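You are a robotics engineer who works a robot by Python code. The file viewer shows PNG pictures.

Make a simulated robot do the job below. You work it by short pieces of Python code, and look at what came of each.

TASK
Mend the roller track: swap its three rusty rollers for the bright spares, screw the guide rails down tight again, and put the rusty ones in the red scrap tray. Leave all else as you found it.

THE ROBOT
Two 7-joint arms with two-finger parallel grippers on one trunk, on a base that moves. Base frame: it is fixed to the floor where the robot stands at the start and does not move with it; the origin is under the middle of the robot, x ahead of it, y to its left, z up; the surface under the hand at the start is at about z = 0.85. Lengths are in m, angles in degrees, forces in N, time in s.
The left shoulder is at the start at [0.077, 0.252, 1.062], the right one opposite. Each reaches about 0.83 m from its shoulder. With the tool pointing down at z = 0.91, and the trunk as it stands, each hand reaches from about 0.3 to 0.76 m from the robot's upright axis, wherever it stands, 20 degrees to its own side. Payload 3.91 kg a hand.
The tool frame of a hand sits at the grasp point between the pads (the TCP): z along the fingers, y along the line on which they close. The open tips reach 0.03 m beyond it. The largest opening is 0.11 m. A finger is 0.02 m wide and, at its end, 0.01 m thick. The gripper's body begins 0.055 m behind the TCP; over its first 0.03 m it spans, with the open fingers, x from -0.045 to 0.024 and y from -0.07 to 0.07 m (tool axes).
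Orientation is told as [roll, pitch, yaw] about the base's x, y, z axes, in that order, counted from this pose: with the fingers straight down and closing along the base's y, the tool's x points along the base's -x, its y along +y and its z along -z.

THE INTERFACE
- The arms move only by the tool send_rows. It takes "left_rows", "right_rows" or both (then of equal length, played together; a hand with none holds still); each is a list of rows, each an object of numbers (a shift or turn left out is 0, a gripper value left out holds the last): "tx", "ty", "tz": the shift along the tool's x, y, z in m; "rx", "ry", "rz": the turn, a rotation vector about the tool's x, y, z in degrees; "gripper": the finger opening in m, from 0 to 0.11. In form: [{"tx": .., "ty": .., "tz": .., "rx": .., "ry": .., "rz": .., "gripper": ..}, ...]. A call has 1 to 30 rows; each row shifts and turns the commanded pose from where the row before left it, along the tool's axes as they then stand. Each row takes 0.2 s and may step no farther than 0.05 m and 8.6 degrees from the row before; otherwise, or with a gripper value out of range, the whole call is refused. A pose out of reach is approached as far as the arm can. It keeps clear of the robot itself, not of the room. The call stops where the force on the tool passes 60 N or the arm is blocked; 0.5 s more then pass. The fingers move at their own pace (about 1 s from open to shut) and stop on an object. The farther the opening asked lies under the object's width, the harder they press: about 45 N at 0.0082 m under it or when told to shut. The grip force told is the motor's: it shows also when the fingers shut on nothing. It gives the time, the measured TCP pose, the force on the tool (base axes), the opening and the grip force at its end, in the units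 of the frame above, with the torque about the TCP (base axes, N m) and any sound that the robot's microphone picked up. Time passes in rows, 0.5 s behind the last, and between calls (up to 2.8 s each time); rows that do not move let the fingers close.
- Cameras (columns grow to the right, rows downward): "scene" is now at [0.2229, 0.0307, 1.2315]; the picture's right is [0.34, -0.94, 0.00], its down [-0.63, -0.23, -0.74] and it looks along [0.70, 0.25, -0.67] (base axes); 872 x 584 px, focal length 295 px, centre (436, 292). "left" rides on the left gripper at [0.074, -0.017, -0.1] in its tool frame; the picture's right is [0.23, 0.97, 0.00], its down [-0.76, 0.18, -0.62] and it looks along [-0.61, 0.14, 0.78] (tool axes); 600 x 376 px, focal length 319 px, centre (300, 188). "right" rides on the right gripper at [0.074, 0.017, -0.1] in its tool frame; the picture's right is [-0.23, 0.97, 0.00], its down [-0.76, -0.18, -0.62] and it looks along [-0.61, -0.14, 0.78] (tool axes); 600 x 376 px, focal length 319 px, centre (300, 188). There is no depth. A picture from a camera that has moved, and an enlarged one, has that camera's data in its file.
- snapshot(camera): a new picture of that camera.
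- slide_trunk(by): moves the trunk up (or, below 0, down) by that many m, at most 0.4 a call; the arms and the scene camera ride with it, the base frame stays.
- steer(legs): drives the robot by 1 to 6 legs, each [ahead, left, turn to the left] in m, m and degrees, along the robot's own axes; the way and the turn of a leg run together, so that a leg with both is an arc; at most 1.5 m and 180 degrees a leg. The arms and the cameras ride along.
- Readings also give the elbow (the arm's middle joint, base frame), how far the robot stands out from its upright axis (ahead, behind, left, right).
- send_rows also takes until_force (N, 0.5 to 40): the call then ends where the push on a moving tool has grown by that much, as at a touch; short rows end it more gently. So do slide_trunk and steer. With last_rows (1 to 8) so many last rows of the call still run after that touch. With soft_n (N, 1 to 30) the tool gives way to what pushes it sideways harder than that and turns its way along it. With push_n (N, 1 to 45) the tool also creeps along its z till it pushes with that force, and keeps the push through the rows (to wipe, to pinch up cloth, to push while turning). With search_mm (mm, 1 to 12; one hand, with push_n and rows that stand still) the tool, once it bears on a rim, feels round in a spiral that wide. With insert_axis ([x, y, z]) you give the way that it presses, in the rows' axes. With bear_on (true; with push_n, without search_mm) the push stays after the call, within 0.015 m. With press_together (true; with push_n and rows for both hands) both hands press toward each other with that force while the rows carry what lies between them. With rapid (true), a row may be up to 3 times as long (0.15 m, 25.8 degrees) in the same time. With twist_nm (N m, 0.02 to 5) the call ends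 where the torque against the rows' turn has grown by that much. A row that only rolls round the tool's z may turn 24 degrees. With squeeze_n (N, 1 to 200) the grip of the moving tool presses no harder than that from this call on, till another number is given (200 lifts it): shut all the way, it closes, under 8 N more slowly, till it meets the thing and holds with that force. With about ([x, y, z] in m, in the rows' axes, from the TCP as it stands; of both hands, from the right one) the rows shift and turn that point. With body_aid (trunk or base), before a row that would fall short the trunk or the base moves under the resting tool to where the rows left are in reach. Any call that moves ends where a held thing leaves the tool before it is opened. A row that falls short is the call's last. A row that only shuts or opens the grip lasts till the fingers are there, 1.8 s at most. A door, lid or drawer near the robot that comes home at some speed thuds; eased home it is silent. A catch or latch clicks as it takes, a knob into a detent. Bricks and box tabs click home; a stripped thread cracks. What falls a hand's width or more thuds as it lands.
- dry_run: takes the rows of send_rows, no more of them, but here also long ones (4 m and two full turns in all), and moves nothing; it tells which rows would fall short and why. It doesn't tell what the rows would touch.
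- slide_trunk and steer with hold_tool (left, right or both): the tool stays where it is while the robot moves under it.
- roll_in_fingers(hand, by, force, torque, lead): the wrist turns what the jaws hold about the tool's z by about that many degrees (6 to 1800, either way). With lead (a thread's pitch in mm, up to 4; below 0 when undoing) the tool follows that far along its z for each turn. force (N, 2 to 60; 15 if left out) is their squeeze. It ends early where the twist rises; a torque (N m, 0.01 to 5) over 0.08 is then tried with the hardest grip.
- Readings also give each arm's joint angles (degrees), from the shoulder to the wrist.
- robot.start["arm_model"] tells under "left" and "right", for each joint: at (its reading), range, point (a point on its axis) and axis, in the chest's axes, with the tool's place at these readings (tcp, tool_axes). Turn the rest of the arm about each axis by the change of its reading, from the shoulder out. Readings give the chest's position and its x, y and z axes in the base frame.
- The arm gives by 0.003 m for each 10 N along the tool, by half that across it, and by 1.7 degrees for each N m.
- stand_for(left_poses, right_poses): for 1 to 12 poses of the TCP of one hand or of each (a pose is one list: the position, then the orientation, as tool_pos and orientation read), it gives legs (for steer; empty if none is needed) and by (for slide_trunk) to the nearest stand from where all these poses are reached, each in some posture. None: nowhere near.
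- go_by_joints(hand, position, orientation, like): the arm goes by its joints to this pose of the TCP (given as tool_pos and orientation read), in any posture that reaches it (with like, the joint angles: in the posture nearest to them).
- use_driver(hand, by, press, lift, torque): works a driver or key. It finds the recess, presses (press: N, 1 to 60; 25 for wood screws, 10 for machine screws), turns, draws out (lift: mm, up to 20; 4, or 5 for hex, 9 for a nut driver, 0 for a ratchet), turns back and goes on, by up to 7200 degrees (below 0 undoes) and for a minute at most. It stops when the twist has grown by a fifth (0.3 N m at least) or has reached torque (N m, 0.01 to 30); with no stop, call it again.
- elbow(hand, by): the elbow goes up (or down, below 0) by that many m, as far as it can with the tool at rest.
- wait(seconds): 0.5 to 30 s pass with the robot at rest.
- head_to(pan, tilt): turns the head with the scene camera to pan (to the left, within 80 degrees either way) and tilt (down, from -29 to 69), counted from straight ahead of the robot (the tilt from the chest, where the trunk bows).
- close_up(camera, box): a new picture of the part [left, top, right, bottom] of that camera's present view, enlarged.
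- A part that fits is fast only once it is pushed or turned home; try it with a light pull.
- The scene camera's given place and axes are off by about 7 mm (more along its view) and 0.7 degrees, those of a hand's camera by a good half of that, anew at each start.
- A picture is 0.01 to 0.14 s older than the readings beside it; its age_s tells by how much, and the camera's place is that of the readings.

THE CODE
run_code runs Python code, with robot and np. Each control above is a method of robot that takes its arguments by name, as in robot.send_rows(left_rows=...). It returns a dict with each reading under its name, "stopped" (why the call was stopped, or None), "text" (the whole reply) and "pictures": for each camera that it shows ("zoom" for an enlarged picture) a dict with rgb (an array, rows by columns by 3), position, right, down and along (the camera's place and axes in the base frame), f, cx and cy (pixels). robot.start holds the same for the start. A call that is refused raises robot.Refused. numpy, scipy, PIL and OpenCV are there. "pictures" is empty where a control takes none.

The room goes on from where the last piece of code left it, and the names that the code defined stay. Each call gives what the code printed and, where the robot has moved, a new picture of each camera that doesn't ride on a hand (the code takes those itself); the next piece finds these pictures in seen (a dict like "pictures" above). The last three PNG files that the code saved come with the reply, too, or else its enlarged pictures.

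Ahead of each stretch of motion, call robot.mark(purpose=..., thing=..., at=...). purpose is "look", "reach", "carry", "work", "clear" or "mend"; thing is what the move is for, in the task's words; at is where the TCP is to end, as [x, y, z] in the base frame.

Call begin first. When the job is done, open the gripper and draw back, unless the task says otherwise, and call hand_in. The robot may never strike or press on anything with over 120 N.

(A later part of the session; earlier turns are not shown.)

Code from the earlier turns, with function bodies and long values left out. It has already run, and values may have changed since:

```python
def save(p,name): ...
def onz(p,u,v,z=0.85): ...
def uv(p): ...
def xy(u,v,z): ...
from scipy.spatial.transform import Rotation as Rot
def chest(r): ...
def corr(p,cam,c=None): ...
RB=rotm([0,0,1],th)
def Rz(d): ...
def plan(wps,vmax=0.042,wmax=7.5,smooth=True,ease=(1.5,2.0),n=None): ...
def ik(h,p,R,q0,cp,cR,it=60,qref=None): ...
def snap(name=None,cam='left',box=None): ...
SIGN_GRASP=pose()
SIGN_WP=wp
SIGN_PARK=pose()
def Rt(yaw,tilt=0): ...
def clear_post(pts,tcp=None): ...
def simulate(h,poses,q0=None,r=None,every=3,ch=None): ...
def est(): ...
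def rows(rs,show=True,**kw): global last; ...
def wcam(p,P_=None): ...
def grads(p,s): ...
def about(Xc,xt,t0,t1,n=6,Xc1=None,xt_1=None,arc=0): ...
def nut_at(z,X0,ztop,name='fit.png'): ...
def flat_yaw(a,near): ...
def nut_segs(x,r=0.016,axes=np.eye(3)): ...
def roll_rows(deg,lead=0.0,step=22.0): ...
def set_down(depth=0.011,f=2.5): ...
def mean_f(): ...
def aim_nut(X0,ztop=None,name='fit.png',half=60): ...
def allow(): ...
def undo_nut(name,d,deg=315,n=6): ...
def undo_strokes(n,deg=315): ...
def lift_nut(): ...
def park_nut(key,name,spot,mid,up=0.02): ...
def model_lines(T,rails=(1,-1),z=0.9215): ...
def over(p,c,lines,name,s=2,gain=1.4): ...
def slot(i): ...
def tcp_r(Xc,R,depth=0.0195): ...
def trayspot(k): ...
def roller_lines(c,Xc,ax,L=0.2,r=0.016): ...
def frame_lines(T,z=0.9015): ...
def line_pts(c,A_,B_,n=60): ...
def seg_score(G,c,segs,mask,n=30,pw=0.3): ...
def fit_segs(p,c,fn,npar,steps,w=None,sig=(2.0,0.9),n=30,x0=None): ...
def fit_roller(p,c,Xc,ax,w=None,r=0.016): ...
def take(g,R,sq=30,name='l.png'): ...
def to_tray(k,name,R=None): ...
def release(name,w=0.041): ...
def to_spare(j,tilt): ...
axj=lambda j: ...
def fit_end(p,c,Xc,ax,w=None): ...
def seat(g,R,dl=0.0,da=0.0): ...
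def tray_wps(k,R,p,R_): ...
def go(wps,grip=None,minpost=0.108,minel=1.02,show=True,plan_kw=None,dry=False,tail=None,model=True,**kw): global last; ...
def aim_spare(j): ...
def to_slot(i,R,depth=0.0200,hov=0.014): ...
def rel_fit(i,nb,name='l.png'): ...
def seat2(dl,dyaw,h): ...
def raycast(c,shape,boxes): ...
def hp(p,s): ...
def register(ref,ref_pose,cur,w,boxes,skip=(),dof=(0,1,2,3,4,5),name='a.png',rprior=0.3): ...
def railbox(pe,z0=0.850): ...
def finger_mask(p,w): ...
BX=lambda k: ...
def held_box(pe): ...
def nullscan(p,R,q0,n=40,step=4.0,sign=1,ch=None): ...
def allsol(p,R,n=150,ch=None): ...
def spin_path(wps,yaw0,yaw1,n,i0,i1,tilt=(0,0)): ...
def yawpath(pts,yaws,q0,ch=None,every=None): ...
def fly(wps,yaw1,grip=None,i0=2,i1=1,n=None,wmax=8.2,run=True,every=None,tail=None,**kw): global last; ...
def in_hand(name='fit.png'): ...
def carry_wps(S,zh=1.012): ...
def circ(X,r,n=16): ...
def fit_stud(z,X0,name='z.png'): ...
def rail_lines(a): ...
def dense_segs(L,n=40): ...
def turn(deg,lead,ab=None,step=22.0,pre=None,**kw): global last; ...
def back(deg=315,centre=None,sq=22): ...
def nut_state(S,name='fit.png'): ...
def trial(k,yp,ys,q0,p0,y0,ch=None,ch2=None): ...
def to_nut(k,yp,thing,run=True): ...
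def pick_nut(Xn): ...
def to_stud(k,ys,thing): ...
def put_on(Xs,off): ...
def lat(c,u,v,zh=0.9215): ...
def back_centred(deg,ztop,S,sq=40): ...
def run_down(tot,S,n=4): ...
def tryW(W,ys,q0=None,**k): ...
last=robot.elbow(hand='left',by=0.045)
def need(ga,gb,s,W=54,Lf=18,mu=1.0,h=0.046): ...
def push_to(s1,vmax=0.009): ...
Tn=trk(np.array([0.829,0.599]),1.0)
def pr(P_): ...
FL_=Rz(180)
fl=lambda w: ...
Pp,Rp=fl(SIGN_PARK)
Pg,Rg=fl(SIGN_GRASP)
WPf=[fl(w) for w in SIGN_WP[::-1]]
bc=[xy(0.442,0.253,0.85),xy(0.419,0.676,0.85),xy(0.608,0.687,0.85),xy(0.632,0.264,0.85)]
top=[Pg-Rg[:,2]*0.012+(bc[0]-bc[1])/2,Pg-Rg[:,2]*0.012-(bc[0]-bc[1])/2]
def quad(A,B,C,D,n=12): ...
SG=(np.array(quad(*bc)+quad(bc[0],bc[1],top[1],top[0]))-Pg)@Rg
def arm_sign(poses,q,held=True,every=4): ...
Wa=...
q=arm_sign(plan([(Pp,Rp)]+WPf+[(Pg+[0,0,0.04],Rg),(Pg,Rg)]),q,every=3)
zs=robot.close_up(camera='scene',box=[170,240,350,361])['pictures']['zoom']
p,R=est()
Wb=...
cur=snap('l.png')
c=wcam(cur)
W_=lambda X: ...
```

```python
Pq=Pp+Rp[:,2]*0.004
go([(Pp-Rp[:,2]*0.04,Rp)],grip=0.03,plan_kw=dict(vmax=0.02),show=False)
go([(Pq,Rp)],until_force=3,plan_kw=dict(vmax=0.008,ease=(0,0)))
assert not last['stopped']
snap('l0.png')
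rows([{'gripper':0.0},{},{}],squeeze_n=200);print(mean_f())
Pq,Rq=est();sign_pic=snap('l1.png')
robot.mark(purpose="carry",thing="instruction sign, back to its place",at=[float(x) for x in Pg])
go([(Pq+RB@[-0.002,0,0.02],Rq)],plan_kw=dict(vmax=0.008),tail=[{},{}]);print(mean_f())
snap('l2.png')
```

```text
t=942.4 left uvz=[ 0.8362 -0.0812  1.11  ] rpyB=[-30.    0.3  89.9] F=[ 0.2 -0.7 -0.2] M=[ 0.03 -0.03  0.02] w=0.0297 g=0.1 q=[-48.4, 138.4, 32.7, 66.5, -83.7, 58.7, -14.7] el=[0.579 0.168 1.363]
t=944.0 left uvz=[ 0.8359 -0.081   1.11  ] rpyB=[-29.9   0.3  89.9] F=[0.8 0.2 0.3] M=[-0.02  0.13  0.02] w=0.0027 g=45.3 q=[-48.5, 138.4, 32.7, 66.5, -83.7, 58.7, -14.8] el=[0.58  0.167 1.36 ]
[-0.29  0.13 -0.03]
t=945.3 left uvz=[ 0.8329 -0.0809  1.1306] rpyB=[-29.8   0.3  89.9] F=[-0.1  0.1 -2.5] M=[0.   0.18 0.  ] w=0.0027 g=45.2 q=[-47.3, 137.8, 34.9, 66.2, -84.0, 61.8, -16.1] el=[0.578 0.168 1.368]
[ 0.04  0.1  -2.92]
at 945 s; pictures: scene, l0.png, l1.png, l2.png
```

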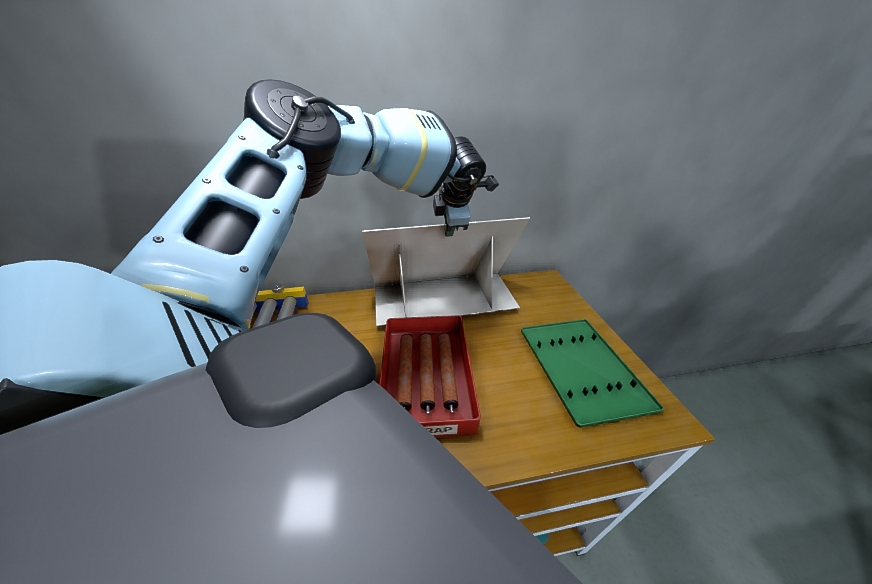

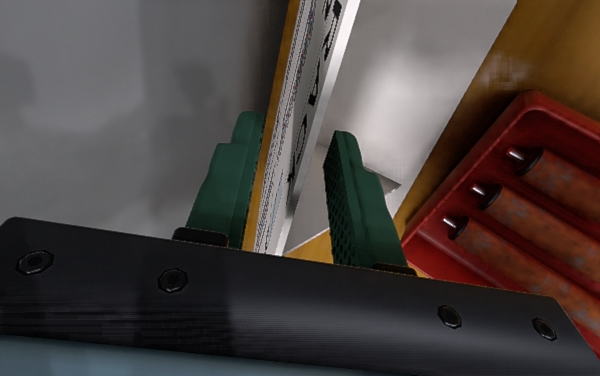

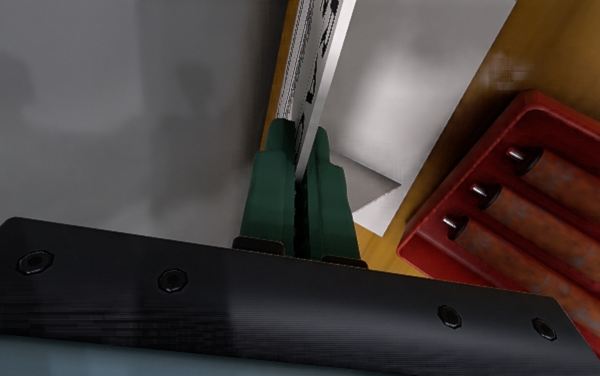

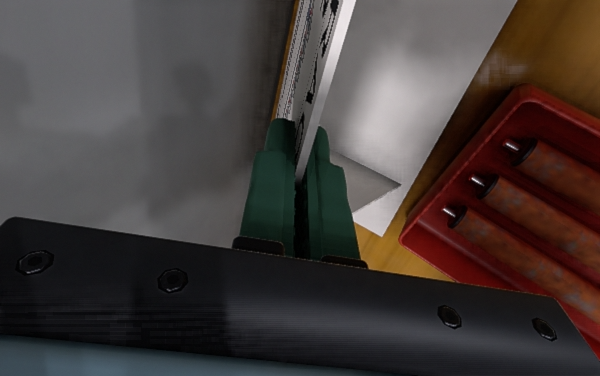

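```python
WP=[(w[0]-RB@[0.006 if 1<=i<=3 else 0,0,0],w[1]) for i,w in enumerate(WPf)]+[(Pg+RB@[0.003,-0.002,0.05],Rg),(Pg+[0,0,0.025],Rg)]
arm_sign(plan([est()]+WP,vmax=0.035,wmax=6.5),last['left_joint angles'],every=4)
go(WP,plan_kw=dict(vmax=0.035,wmax=6.5),dry=True,tail=[{},{}]);print(mean_f())
cur=snap('l.png')
```

```text
0 [ 0.833 -0.081  1.145] [-46. 138.  35.  67. -84.  63. -17.] e 0.000 el [0.58 0.18 1.37] post 0.51 arm-sign 0.18 hand-sign 0.04 sign-post 0.66 umax 0.98 zmin 0.885
4 [ 0.772 -0.063  1.235] [-31. 139.  34.  77. -82.  78.  -4.] e 0.000 el [0.55 0.2  1.43] post 0.48 arm-sign 0.18 hand-sign 0.04 sign-post 0.60 umax 0.95 zmin 0.976
8 [ 0.723 -0.004  1.24 ] [-24. 138.  28.  88. -78.  90.  23.] e 0.000 el [0.54 0.23 1.45] post 0.45 arm-sign 0.18 hand-sign 0.04 sign-post 0.52 umax 0.97 zmin 0.980
12 [0.705 0.067 1.24 ] [-17. 134.  22.  92. -73.  99.  43.] e 0.000 el [0.54 0.26 1.45] post 0.41 arm-sign 0.17 hand-sign 0.04 sign-post 0.41 umax 0.96 zmin 0.980
16 [0.695 0.142 1.24 ] [ -8. 128.  12.  93. -68. 107.  61.] e 0.000 el [0.54 0.31 1.44] post 0.37 arm-sign 0.17 hand-sign 0.04 sign-post 0.36 umax 0.91 zmin 0.980
20 [0.691 0.211 1.24 ] [  4. 124.  -1.  90. -63. 112.  76.] e 0.000 el [0.53 0.36 1.43] post 0.32 arm-sign 0.16 hand-sign 0.04 sign-post 0.37 umax 0.90 zmin 0.980
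24 [0.691 0.28  1.24 ] [ 17. 123. -19.  85. -57. 113.  89.] e 0.000 el [0.51 0.4  1.42] post 0.28 arm-sign 0.16 hand-sign 0.04 sign-post 0.33 umax 0.86 zmin 0.980
28 [0.681 0.357 1.24 ] [ 31. 125. -39.  80. -51. 113.  99.] e 0.000 el [0.48 0.44 1.42] post 0.23 arm-sign 0.16 hand-sign 0.04 sign-post 0.23 umax 0.78 zmin 0.980
32 [0.598 0.452 1.198] [ 57. 136. -68.  93. -51. 107. 108.] e 0.000 el [0.39 0.51 1.41] post 0.13 arm-sign 0.17 hand-sign 0.04 sign-post 0.08 umax 0.65 zmin 0.938
35 [0.577 0.474 1.135] [ 63. 136. -80.  98. -56. 100. 107.] e 0.000 el [0.38 0.53 1.39] post 0.11 arm-sign 0.17 hand-sign 0.04 sign-post 0.05 umax 0.63 zmin 0.875
t=953.6 left uvz=[0.5766 0.4747 1.1362] rpyB=[-30.2   0.1 -87.1] F=[ 0.3 -0.8 -2.6] M=[ 0.05 -0.13 -0.01] w=0.0027 g=45.3 q=[43.4, 139.1, -80.3, 97.6, -44.2, 88.2, 96.6] el=[0.399 0.481 1.446]
[ 0.18 -0.06 -2.97]
at 954 s; pictures: scene, l.png
```

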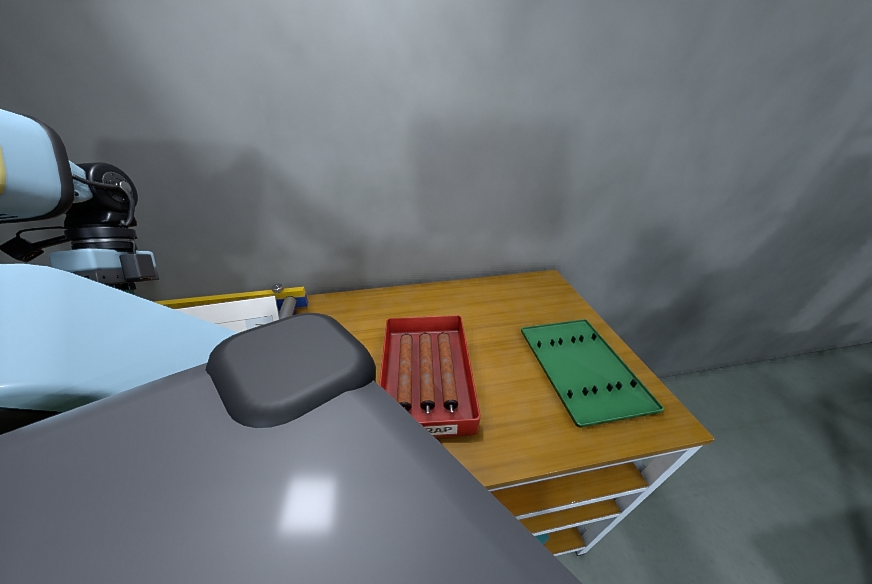

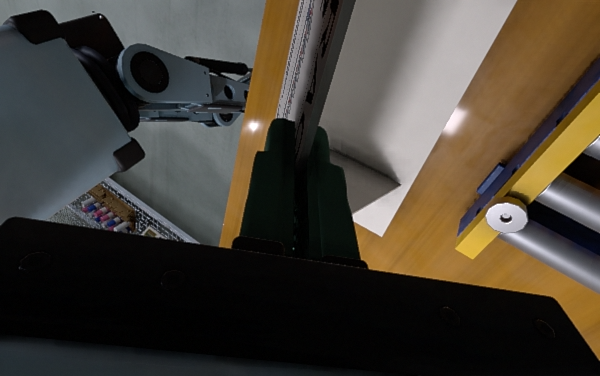

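```python
p,R=est()
go([(p-[0,0,0.013],R)],plan_kw=dict(vmax=0.008),show=False)
p,R=est();go([(p-[0,0,0.018],R)],until_force=2.5,plan_kw=dict(vmax=0.0025,ease=(0,0)))
print(mean_f());snap('l.png')
```

```text
t=956.6 left uvz=[0.5784 0.4732 1.1094] rpyB=[-30.1   0.2 -87.1] F=[-0.4 -0.1 -2.4] M=[-0.   -0.18 -0.01] w=0.0027 g=44.2 q=[43.4, 136.6, -82.6, 98.0, -45.0, 84.4, 97.2] el=[0.412 0.479 1.435]
    ["stopped in row 8 (left hand): the force on the tool changed by as much as was asked; the commanded pose now lies on the row's line, as far along as the tool got"]
[-0.43 -0.11 -2.4 ]
at 957 s; pictures: scene, l.png
```

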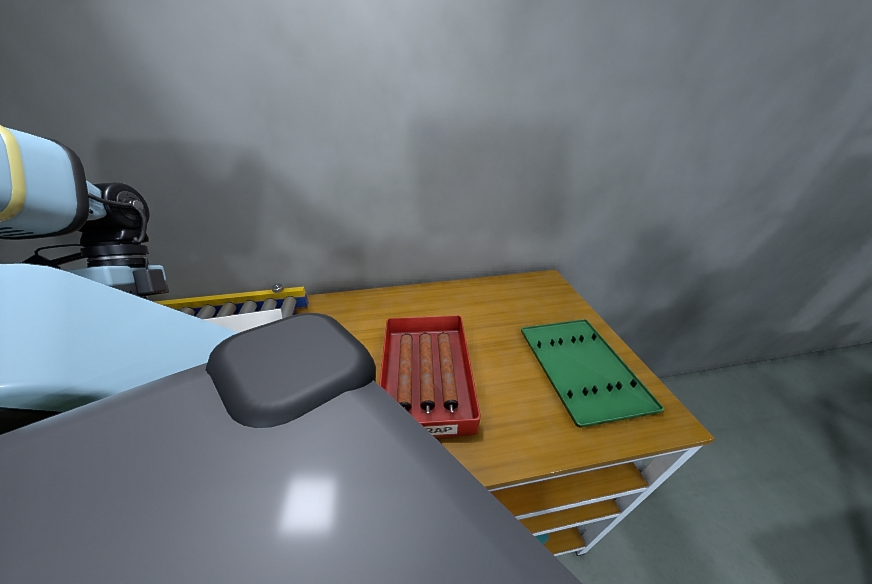

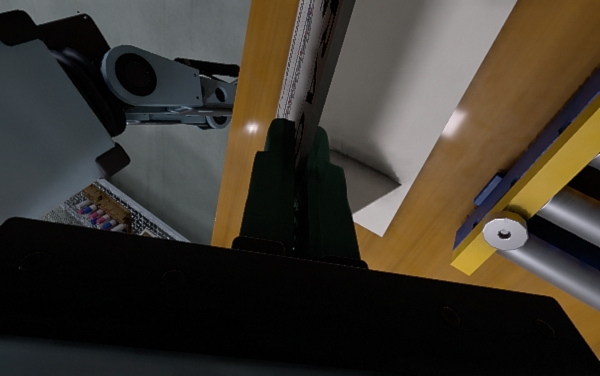

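```python
p,R=est()
Pend=xy(0.70,0.44,1.25);Rend=Rt(-87.1)
robot.mark(purpose="clear",thing="instruction sign",at=[float(x) for x in Pend])
rows([dict(tz=0.0008),{'gripper':0.05}],show=False)
p,R=est()
Wc=[(p-R[:,2]*0.04,R),(p-R[:,2]*0.085,R),(Pend,Rend)]
simulate('left',plan([est()]+Wc,vmax=0.025),every=2)
go(Wc,plan_kw=dict(vmax=0.025),dry=True,minpost=0.125,tail=[{'gripper':0.09}])
cur=snap('l.png');c=wcam(cur)
over(cur,c,model_lines(Tn)+[(bc[i],bc[(i+1)%4]) for i in range(4)]+[(top[0],top[1])],'a.png')
```

```text
0 [0.583 0.474 1.117] [ 43. 137. -82.  97. -44.  86.  97.] err 0.000 elbow [0.41 0.48 1.44] post 0.166 0.166
2 [0.606 0.475 1.158] [ 41. 137. -76.  90. -43.  93.  95.] err 0.000 elbow [0.42 0.47 1.44] post 0.175 0.175
4 [0.632 0.473 1.196] [ 39. 137. -71.  84. -42.  96.  94.] err 0.000 elbow [0.42 0.46 1.45] post 0.182 0.182
6 [0.663 0.463 1.23 ] [ 40. 140. -65.  83. -43.  92.  96.] err 0.000 elbow [0.4  0.46 1.46] post 0.181 0.181
8 [0.694 0.445 1.249] [ 41. 142. -61.  85. -45.  83. 100.] err 0.000 elbow [0.39 0.46 1.47] post 0.180 0.180
9 [0.7  0.44 1.25] [ 41. 142. -60.  86. -46.  81. 101.] err 0.000 elbow [0.39 0.46 1.47] post 0.180 0.180
min post elbow 0.166 link 0.166, min elbow z 1.44, max err 0.0000
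t=960.8 left uvz=[0.6987 0.4423 1.249 ] rpyB=[  0.1  -0.2 -86.8] F=[-0.7 -1.   0.3] M=[-0.01  0.    0.04] w=0.0899 g=0.0 q=[46.9, 139.5, -58.3, 86.6, -51.5, 84.5, 104.8] el=[0.393 0.483 1.447]
at 961 s; pictures: scene, l.png, a.png
```

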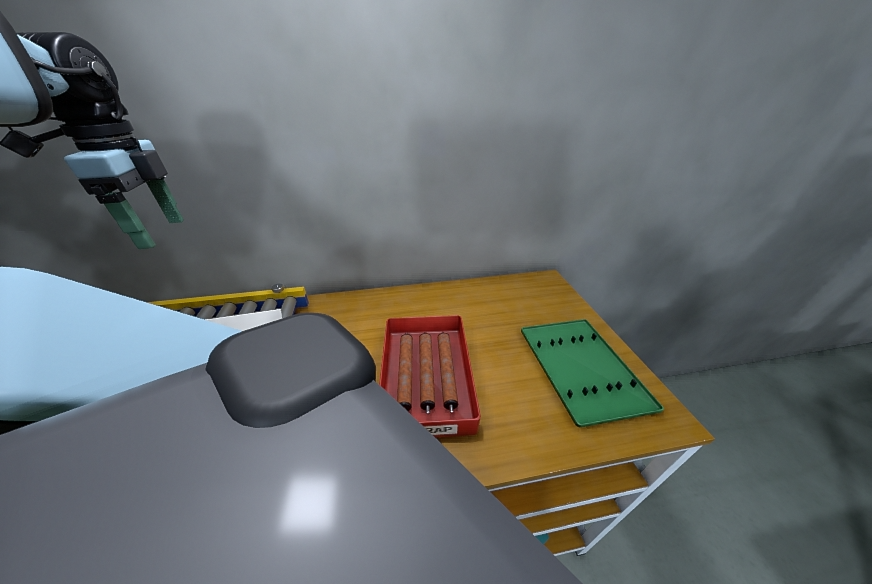

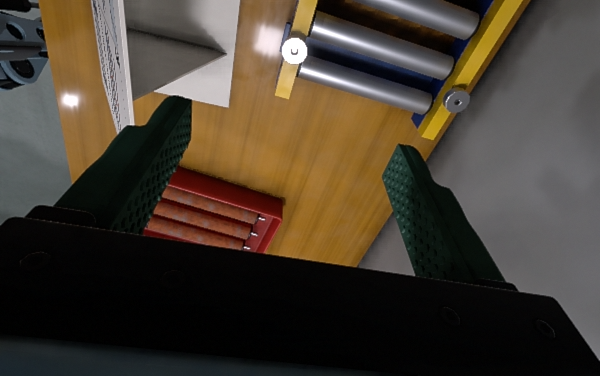

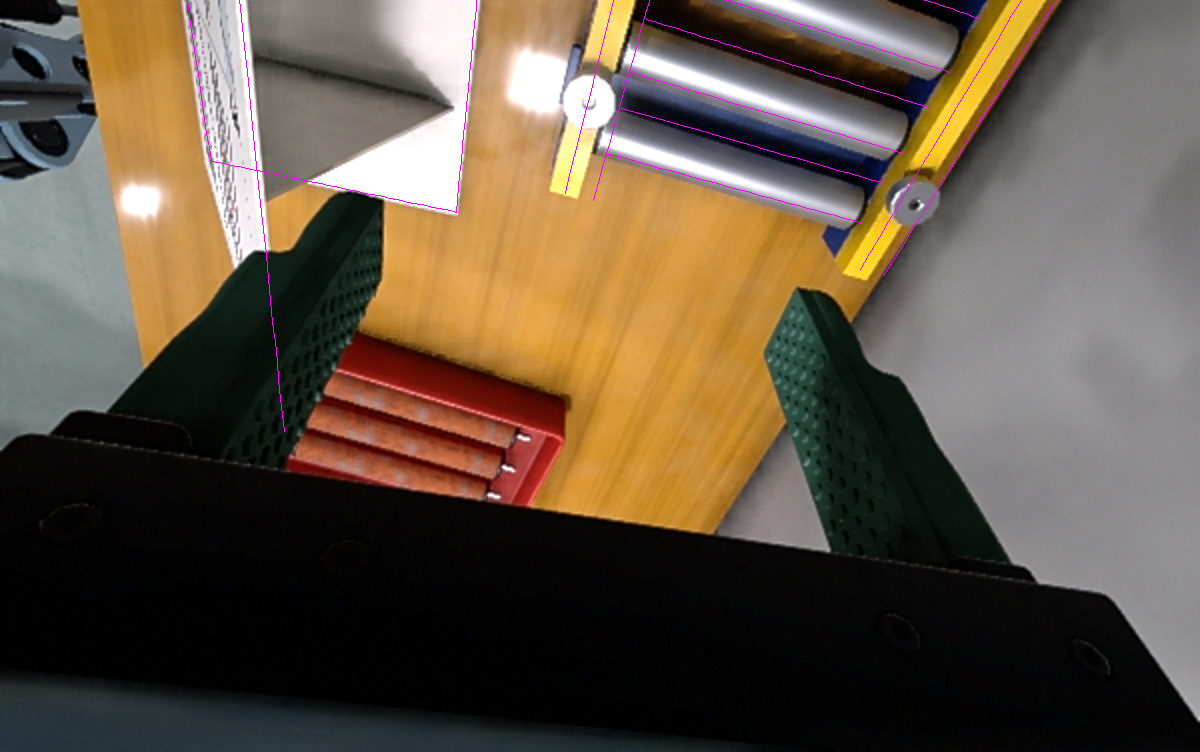

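```python
import os,glob
print(sorted((os.path.getmtime(f),f) for f in glob.glob('*.png'))[:25])
pics={k:v for k,v in globals().items() if isinstance(v,dict) and 'rgb' in v and 'f' in v}
print({k:(v['rgb'].shape,round(v['f'])) for k,v in pics.items()})
s0=robot.start['pictures']['scene'];save(s0,'start.png')
zs=robot.close_up(camera='scene',box=[360,280,690,501])['pictures']['zoom'];save(zs,'s.png')
```

```text
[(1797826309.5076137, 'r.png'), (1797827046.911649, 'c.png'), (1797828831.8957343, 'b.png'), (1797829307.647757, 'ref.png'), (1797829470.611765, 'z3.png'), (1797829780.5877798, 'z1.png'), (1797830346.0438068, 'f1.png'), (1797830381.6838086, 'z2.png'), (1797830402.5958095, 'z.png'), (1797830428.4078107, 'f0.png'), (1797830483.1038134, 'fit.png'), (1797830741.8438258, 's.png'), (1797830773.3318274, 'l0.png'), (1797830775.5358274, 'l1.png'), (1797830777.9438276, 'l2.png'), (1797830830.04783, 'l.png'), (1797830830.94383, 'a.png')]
{'pl': ((376, 600, 3), 319), 'z': ((376, 600, 3), 1368), 's0': ((584, 872, 3), 295), 's1': ((584, 872, 3), 295), 'zz': ((376, 600, 3), 1062), 'zc': ((584, 872, 3), 1434), 'pl2': ((376, 600, 3), 319), 'pr2': ((376, 600, 3), 319), 's2': ((584, 872, 3), 295), 'z2': ((376, 600, 3), 1276), 'zl2': ((376, 600, 3), 598), 'zr2': ((376, 600, 3), 500), 'pl3': ((376, 600, 3), 319), 'pr3': ((376, 600, 3), 319), 's3': ((584, 872, 3), 295), 'z3a': ((584, 872, 3), 714), 'z3b': ((584, 872, 3), 1713), 'zl3': ((376, 600, 3), 957), 'pl4': ((376, 600, 3), 319), 'pl5': ((376, 600, 3), 319), 'pl6': ((376, 600, 3), 319), 'pl7': ((376, 600, 3), 319), 's4': ((584, 872, 3), 295), 'pt1': ((376, 600, 3), 319), 'zt1a': ((376, 600, 3), 798), 'zt1b': ((376, 600, 3), 545), 'zt1c': ((376, 600, 3), 598), 'ca': ((376, 600, 3), 798), 'cb': ((376, 600, 3), 545), 'cc': ((376, 600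, 3), 598), 'c1': ((376, 600, 3), 319), 'pt2': ((376, 600, 3), 319), 'pt3': ((376, 600, 3), 319), 'pt4': ((376, 600, 3), 319), 'z5b': ((584, 872, 3), 1713), 'c0': ((584, 872, 3), 1713), 'z6b': ((584, 872, 3), 1713), 'pt5': ((376, 600, 3), 319), 'z7b': ((584, 872, 3), 1713), 'pt6': ((376, 600, 3), 319), 'pt7': ((376, 600, 3), 319), 'z8b': ((584, 872, 3), 1713), 'cs': ((584, 872, 3), 1713), 'pt8': ((376, 600, 3), 319), 'pt9': ((376, 600, 3), 319), 'pt10': ((376, 600, 3), 319), 'pt11': ((376, 600, 3), 319), 'z9': ((584, 872, 3), 1071), 'pt12': ((376, 600, 3), 319), 'pn1': ((376, 600, 3), 319), 'zn1': ((376, 600, 3), 1197), 'pn2': ((376, 600, 3), 319), 'zn2': ((376, 600, 3), 1197), 'pn3': ((376, 600, 3), 319), 'zn3': ((376, 600, 3), 1197), 'c3': ((376, 600, 3), 1197), 'c2': ((376, 600, 3), 1197), 'pn4': ((376, 600, 3), 319), 'zn4': ((376, 600, 3), 1197), 'zn5': ((376, 600, 3), 1197), 'zn6': ((376, 600, 3), 1197), 'pn6': ((376, 600, 3), 319), 'zn7': ((376, 600, 3), 1197), 'pn7': ((376, 600, 3), 319), 'zn8': ((376, 600, 3), 1197), 'pn8': ((376, 600, 3), 319), 'zn9': ((376, 600, 3), 1197), 'pn9': ((376, 600, 3), 319), 'ps1': ((376, 600, 3), 319), 'ps2': ((376, 600, 3), 319), 'zd1': ((376, 600, 3), 1596), 'zd2': ((584, 872, 3), 1168), 'pd3': ((376, 600, 3), 319), 'zd3': ((376, 600, 3), 1915), 'zd4': ((376, 600, 3), 1197), 'zd5': ((376, 600, 3), 1197), 'zd6': ((376, 600, 3), 1197), 'zd7': ((376, 600, 3), 1197), 'zd7s': ((584, 872, 3), 2856), 'zd8': ((376, 600, 3), 1197), 'zd9': ((584, 872, 3), 2856), 'pn': ((376, 600, 3), 319), 'zNL1': ((376, 600, 3), 1596), 'zNL2': ((376, 600, 3), 1368), 'pm1': ((376, 600, 3), 319), 'pm2': ((376, 600, 3), 319), 'prf1': ((376, 600, 3), 319), 'prf2': ((376, 600, 3), 319), 'prn1': ((376, 600, 3), 319), 'p8a': ((376, 600, 3), 319), 'ptr': ((376, 600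, 3), 319), 'psp': ((376, 600, 3), 319), 'zs': ((584, 872, 3), 1422), 'pk_': ((376, 600, 3), 319), 'pin': ((376, 600, 3), 319), 'p5a': ((376, 600, 3), 319), 'p3a': ((376, 600, 3), 319), 'pv': ((376, 600, 3), 319), 'cur': ((376, 600, 3), 319), 'z1': ((376, 600, 3), 1276), 'zb': ((376, 600, 3), 1596), 'pc': ((376, 600, 3), 319), 'sc_': ((584, 872, 3), 3662), 'grip_pic': ((376, 600, 3), 319), 'sign_pic': ((376, 600, 3), 319)}
at 961 s; pictures: start.png, s.png
```

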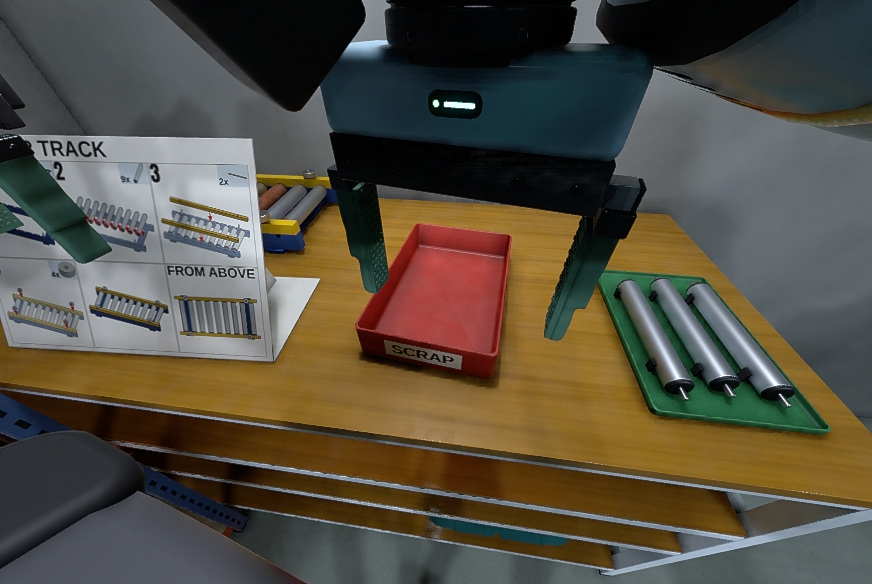

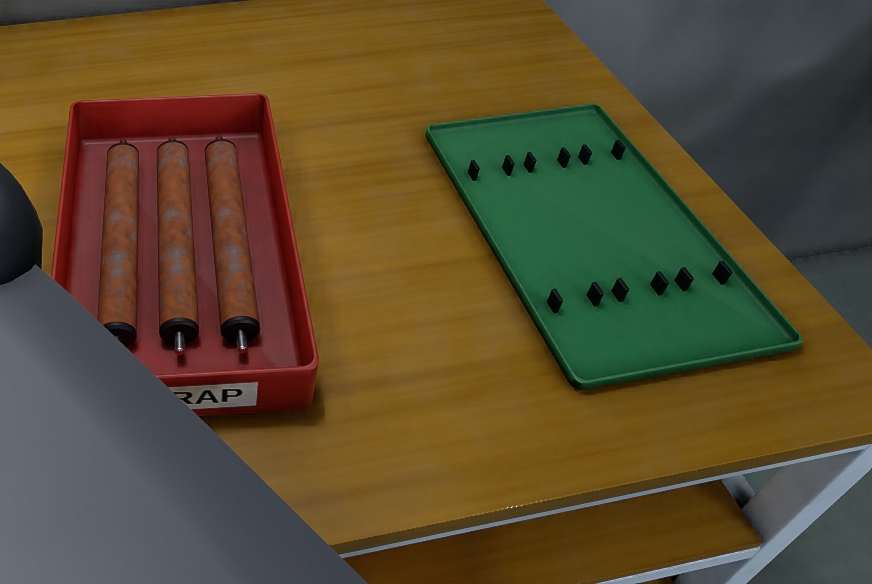

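```python
c0_=corr(robot.start['pictures']['scene'],'scene');c1_=corr(zs,'scene')
for nm,a,b,zz_ in (('red far-left',(417,224),(70,101),0.909),('red far-right',(512,234),(267,94),0.909),('red near-right',(499,354),(318,367),0.909),('green near-right',(830,430),(803,342),0.86),('green near-left',(652,411),(575,384),0.86)):
    print(nm,np.round(uv(onz(c0_,*a,zz_)),3),np.round(uv(onz(c1_,*b,zz_)),3))
c=wcam(cur);print('nuts now',np.round(uv(onz(c,294,51,0.939)),3),np.round(uv(onz(c,457,102,0.939)),3),'originally (0.7185,0.406),(0.947,0.407)')
print(last['text'][-200:])
```

```text
red far-left [0.769 0.095 0.909] [0.775 0.098 0.909]
red far-right [ 0.753 -0.101  0.909] [ 0.749 -0.1    0.909]
red near-right [ 0.458 -0.067  0.909] [ 0.454 -0.063  0.909]
green near-right [ 0.433 -0.463  0.86 ] [ 0.432 -0.464  0.86 ]
green near-left [ 0.431 -0.263  0.86 ] [ 0.432 -0.265  0.86 ]
nuts now [0.707 0.402 0.939] [0.935 0.401 0.939] originally (0.7185,0.406),(0.947,0.407)
585]
chest position: [0.0288, 0.1221, 1.2522]
chest axes: [[0.7256, -0.6647, -0.178], [0.6755, 0.7374, 0.0], [0.1313, -0.1203, 0.984]]
head pan, tilt: [44.9, 36.2]
stops so far: 1, the hardest at 63 N
at 961 s; pictures: none, as the robot has not moved
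```

Request:
hand_in()

```text
Handed in.
```

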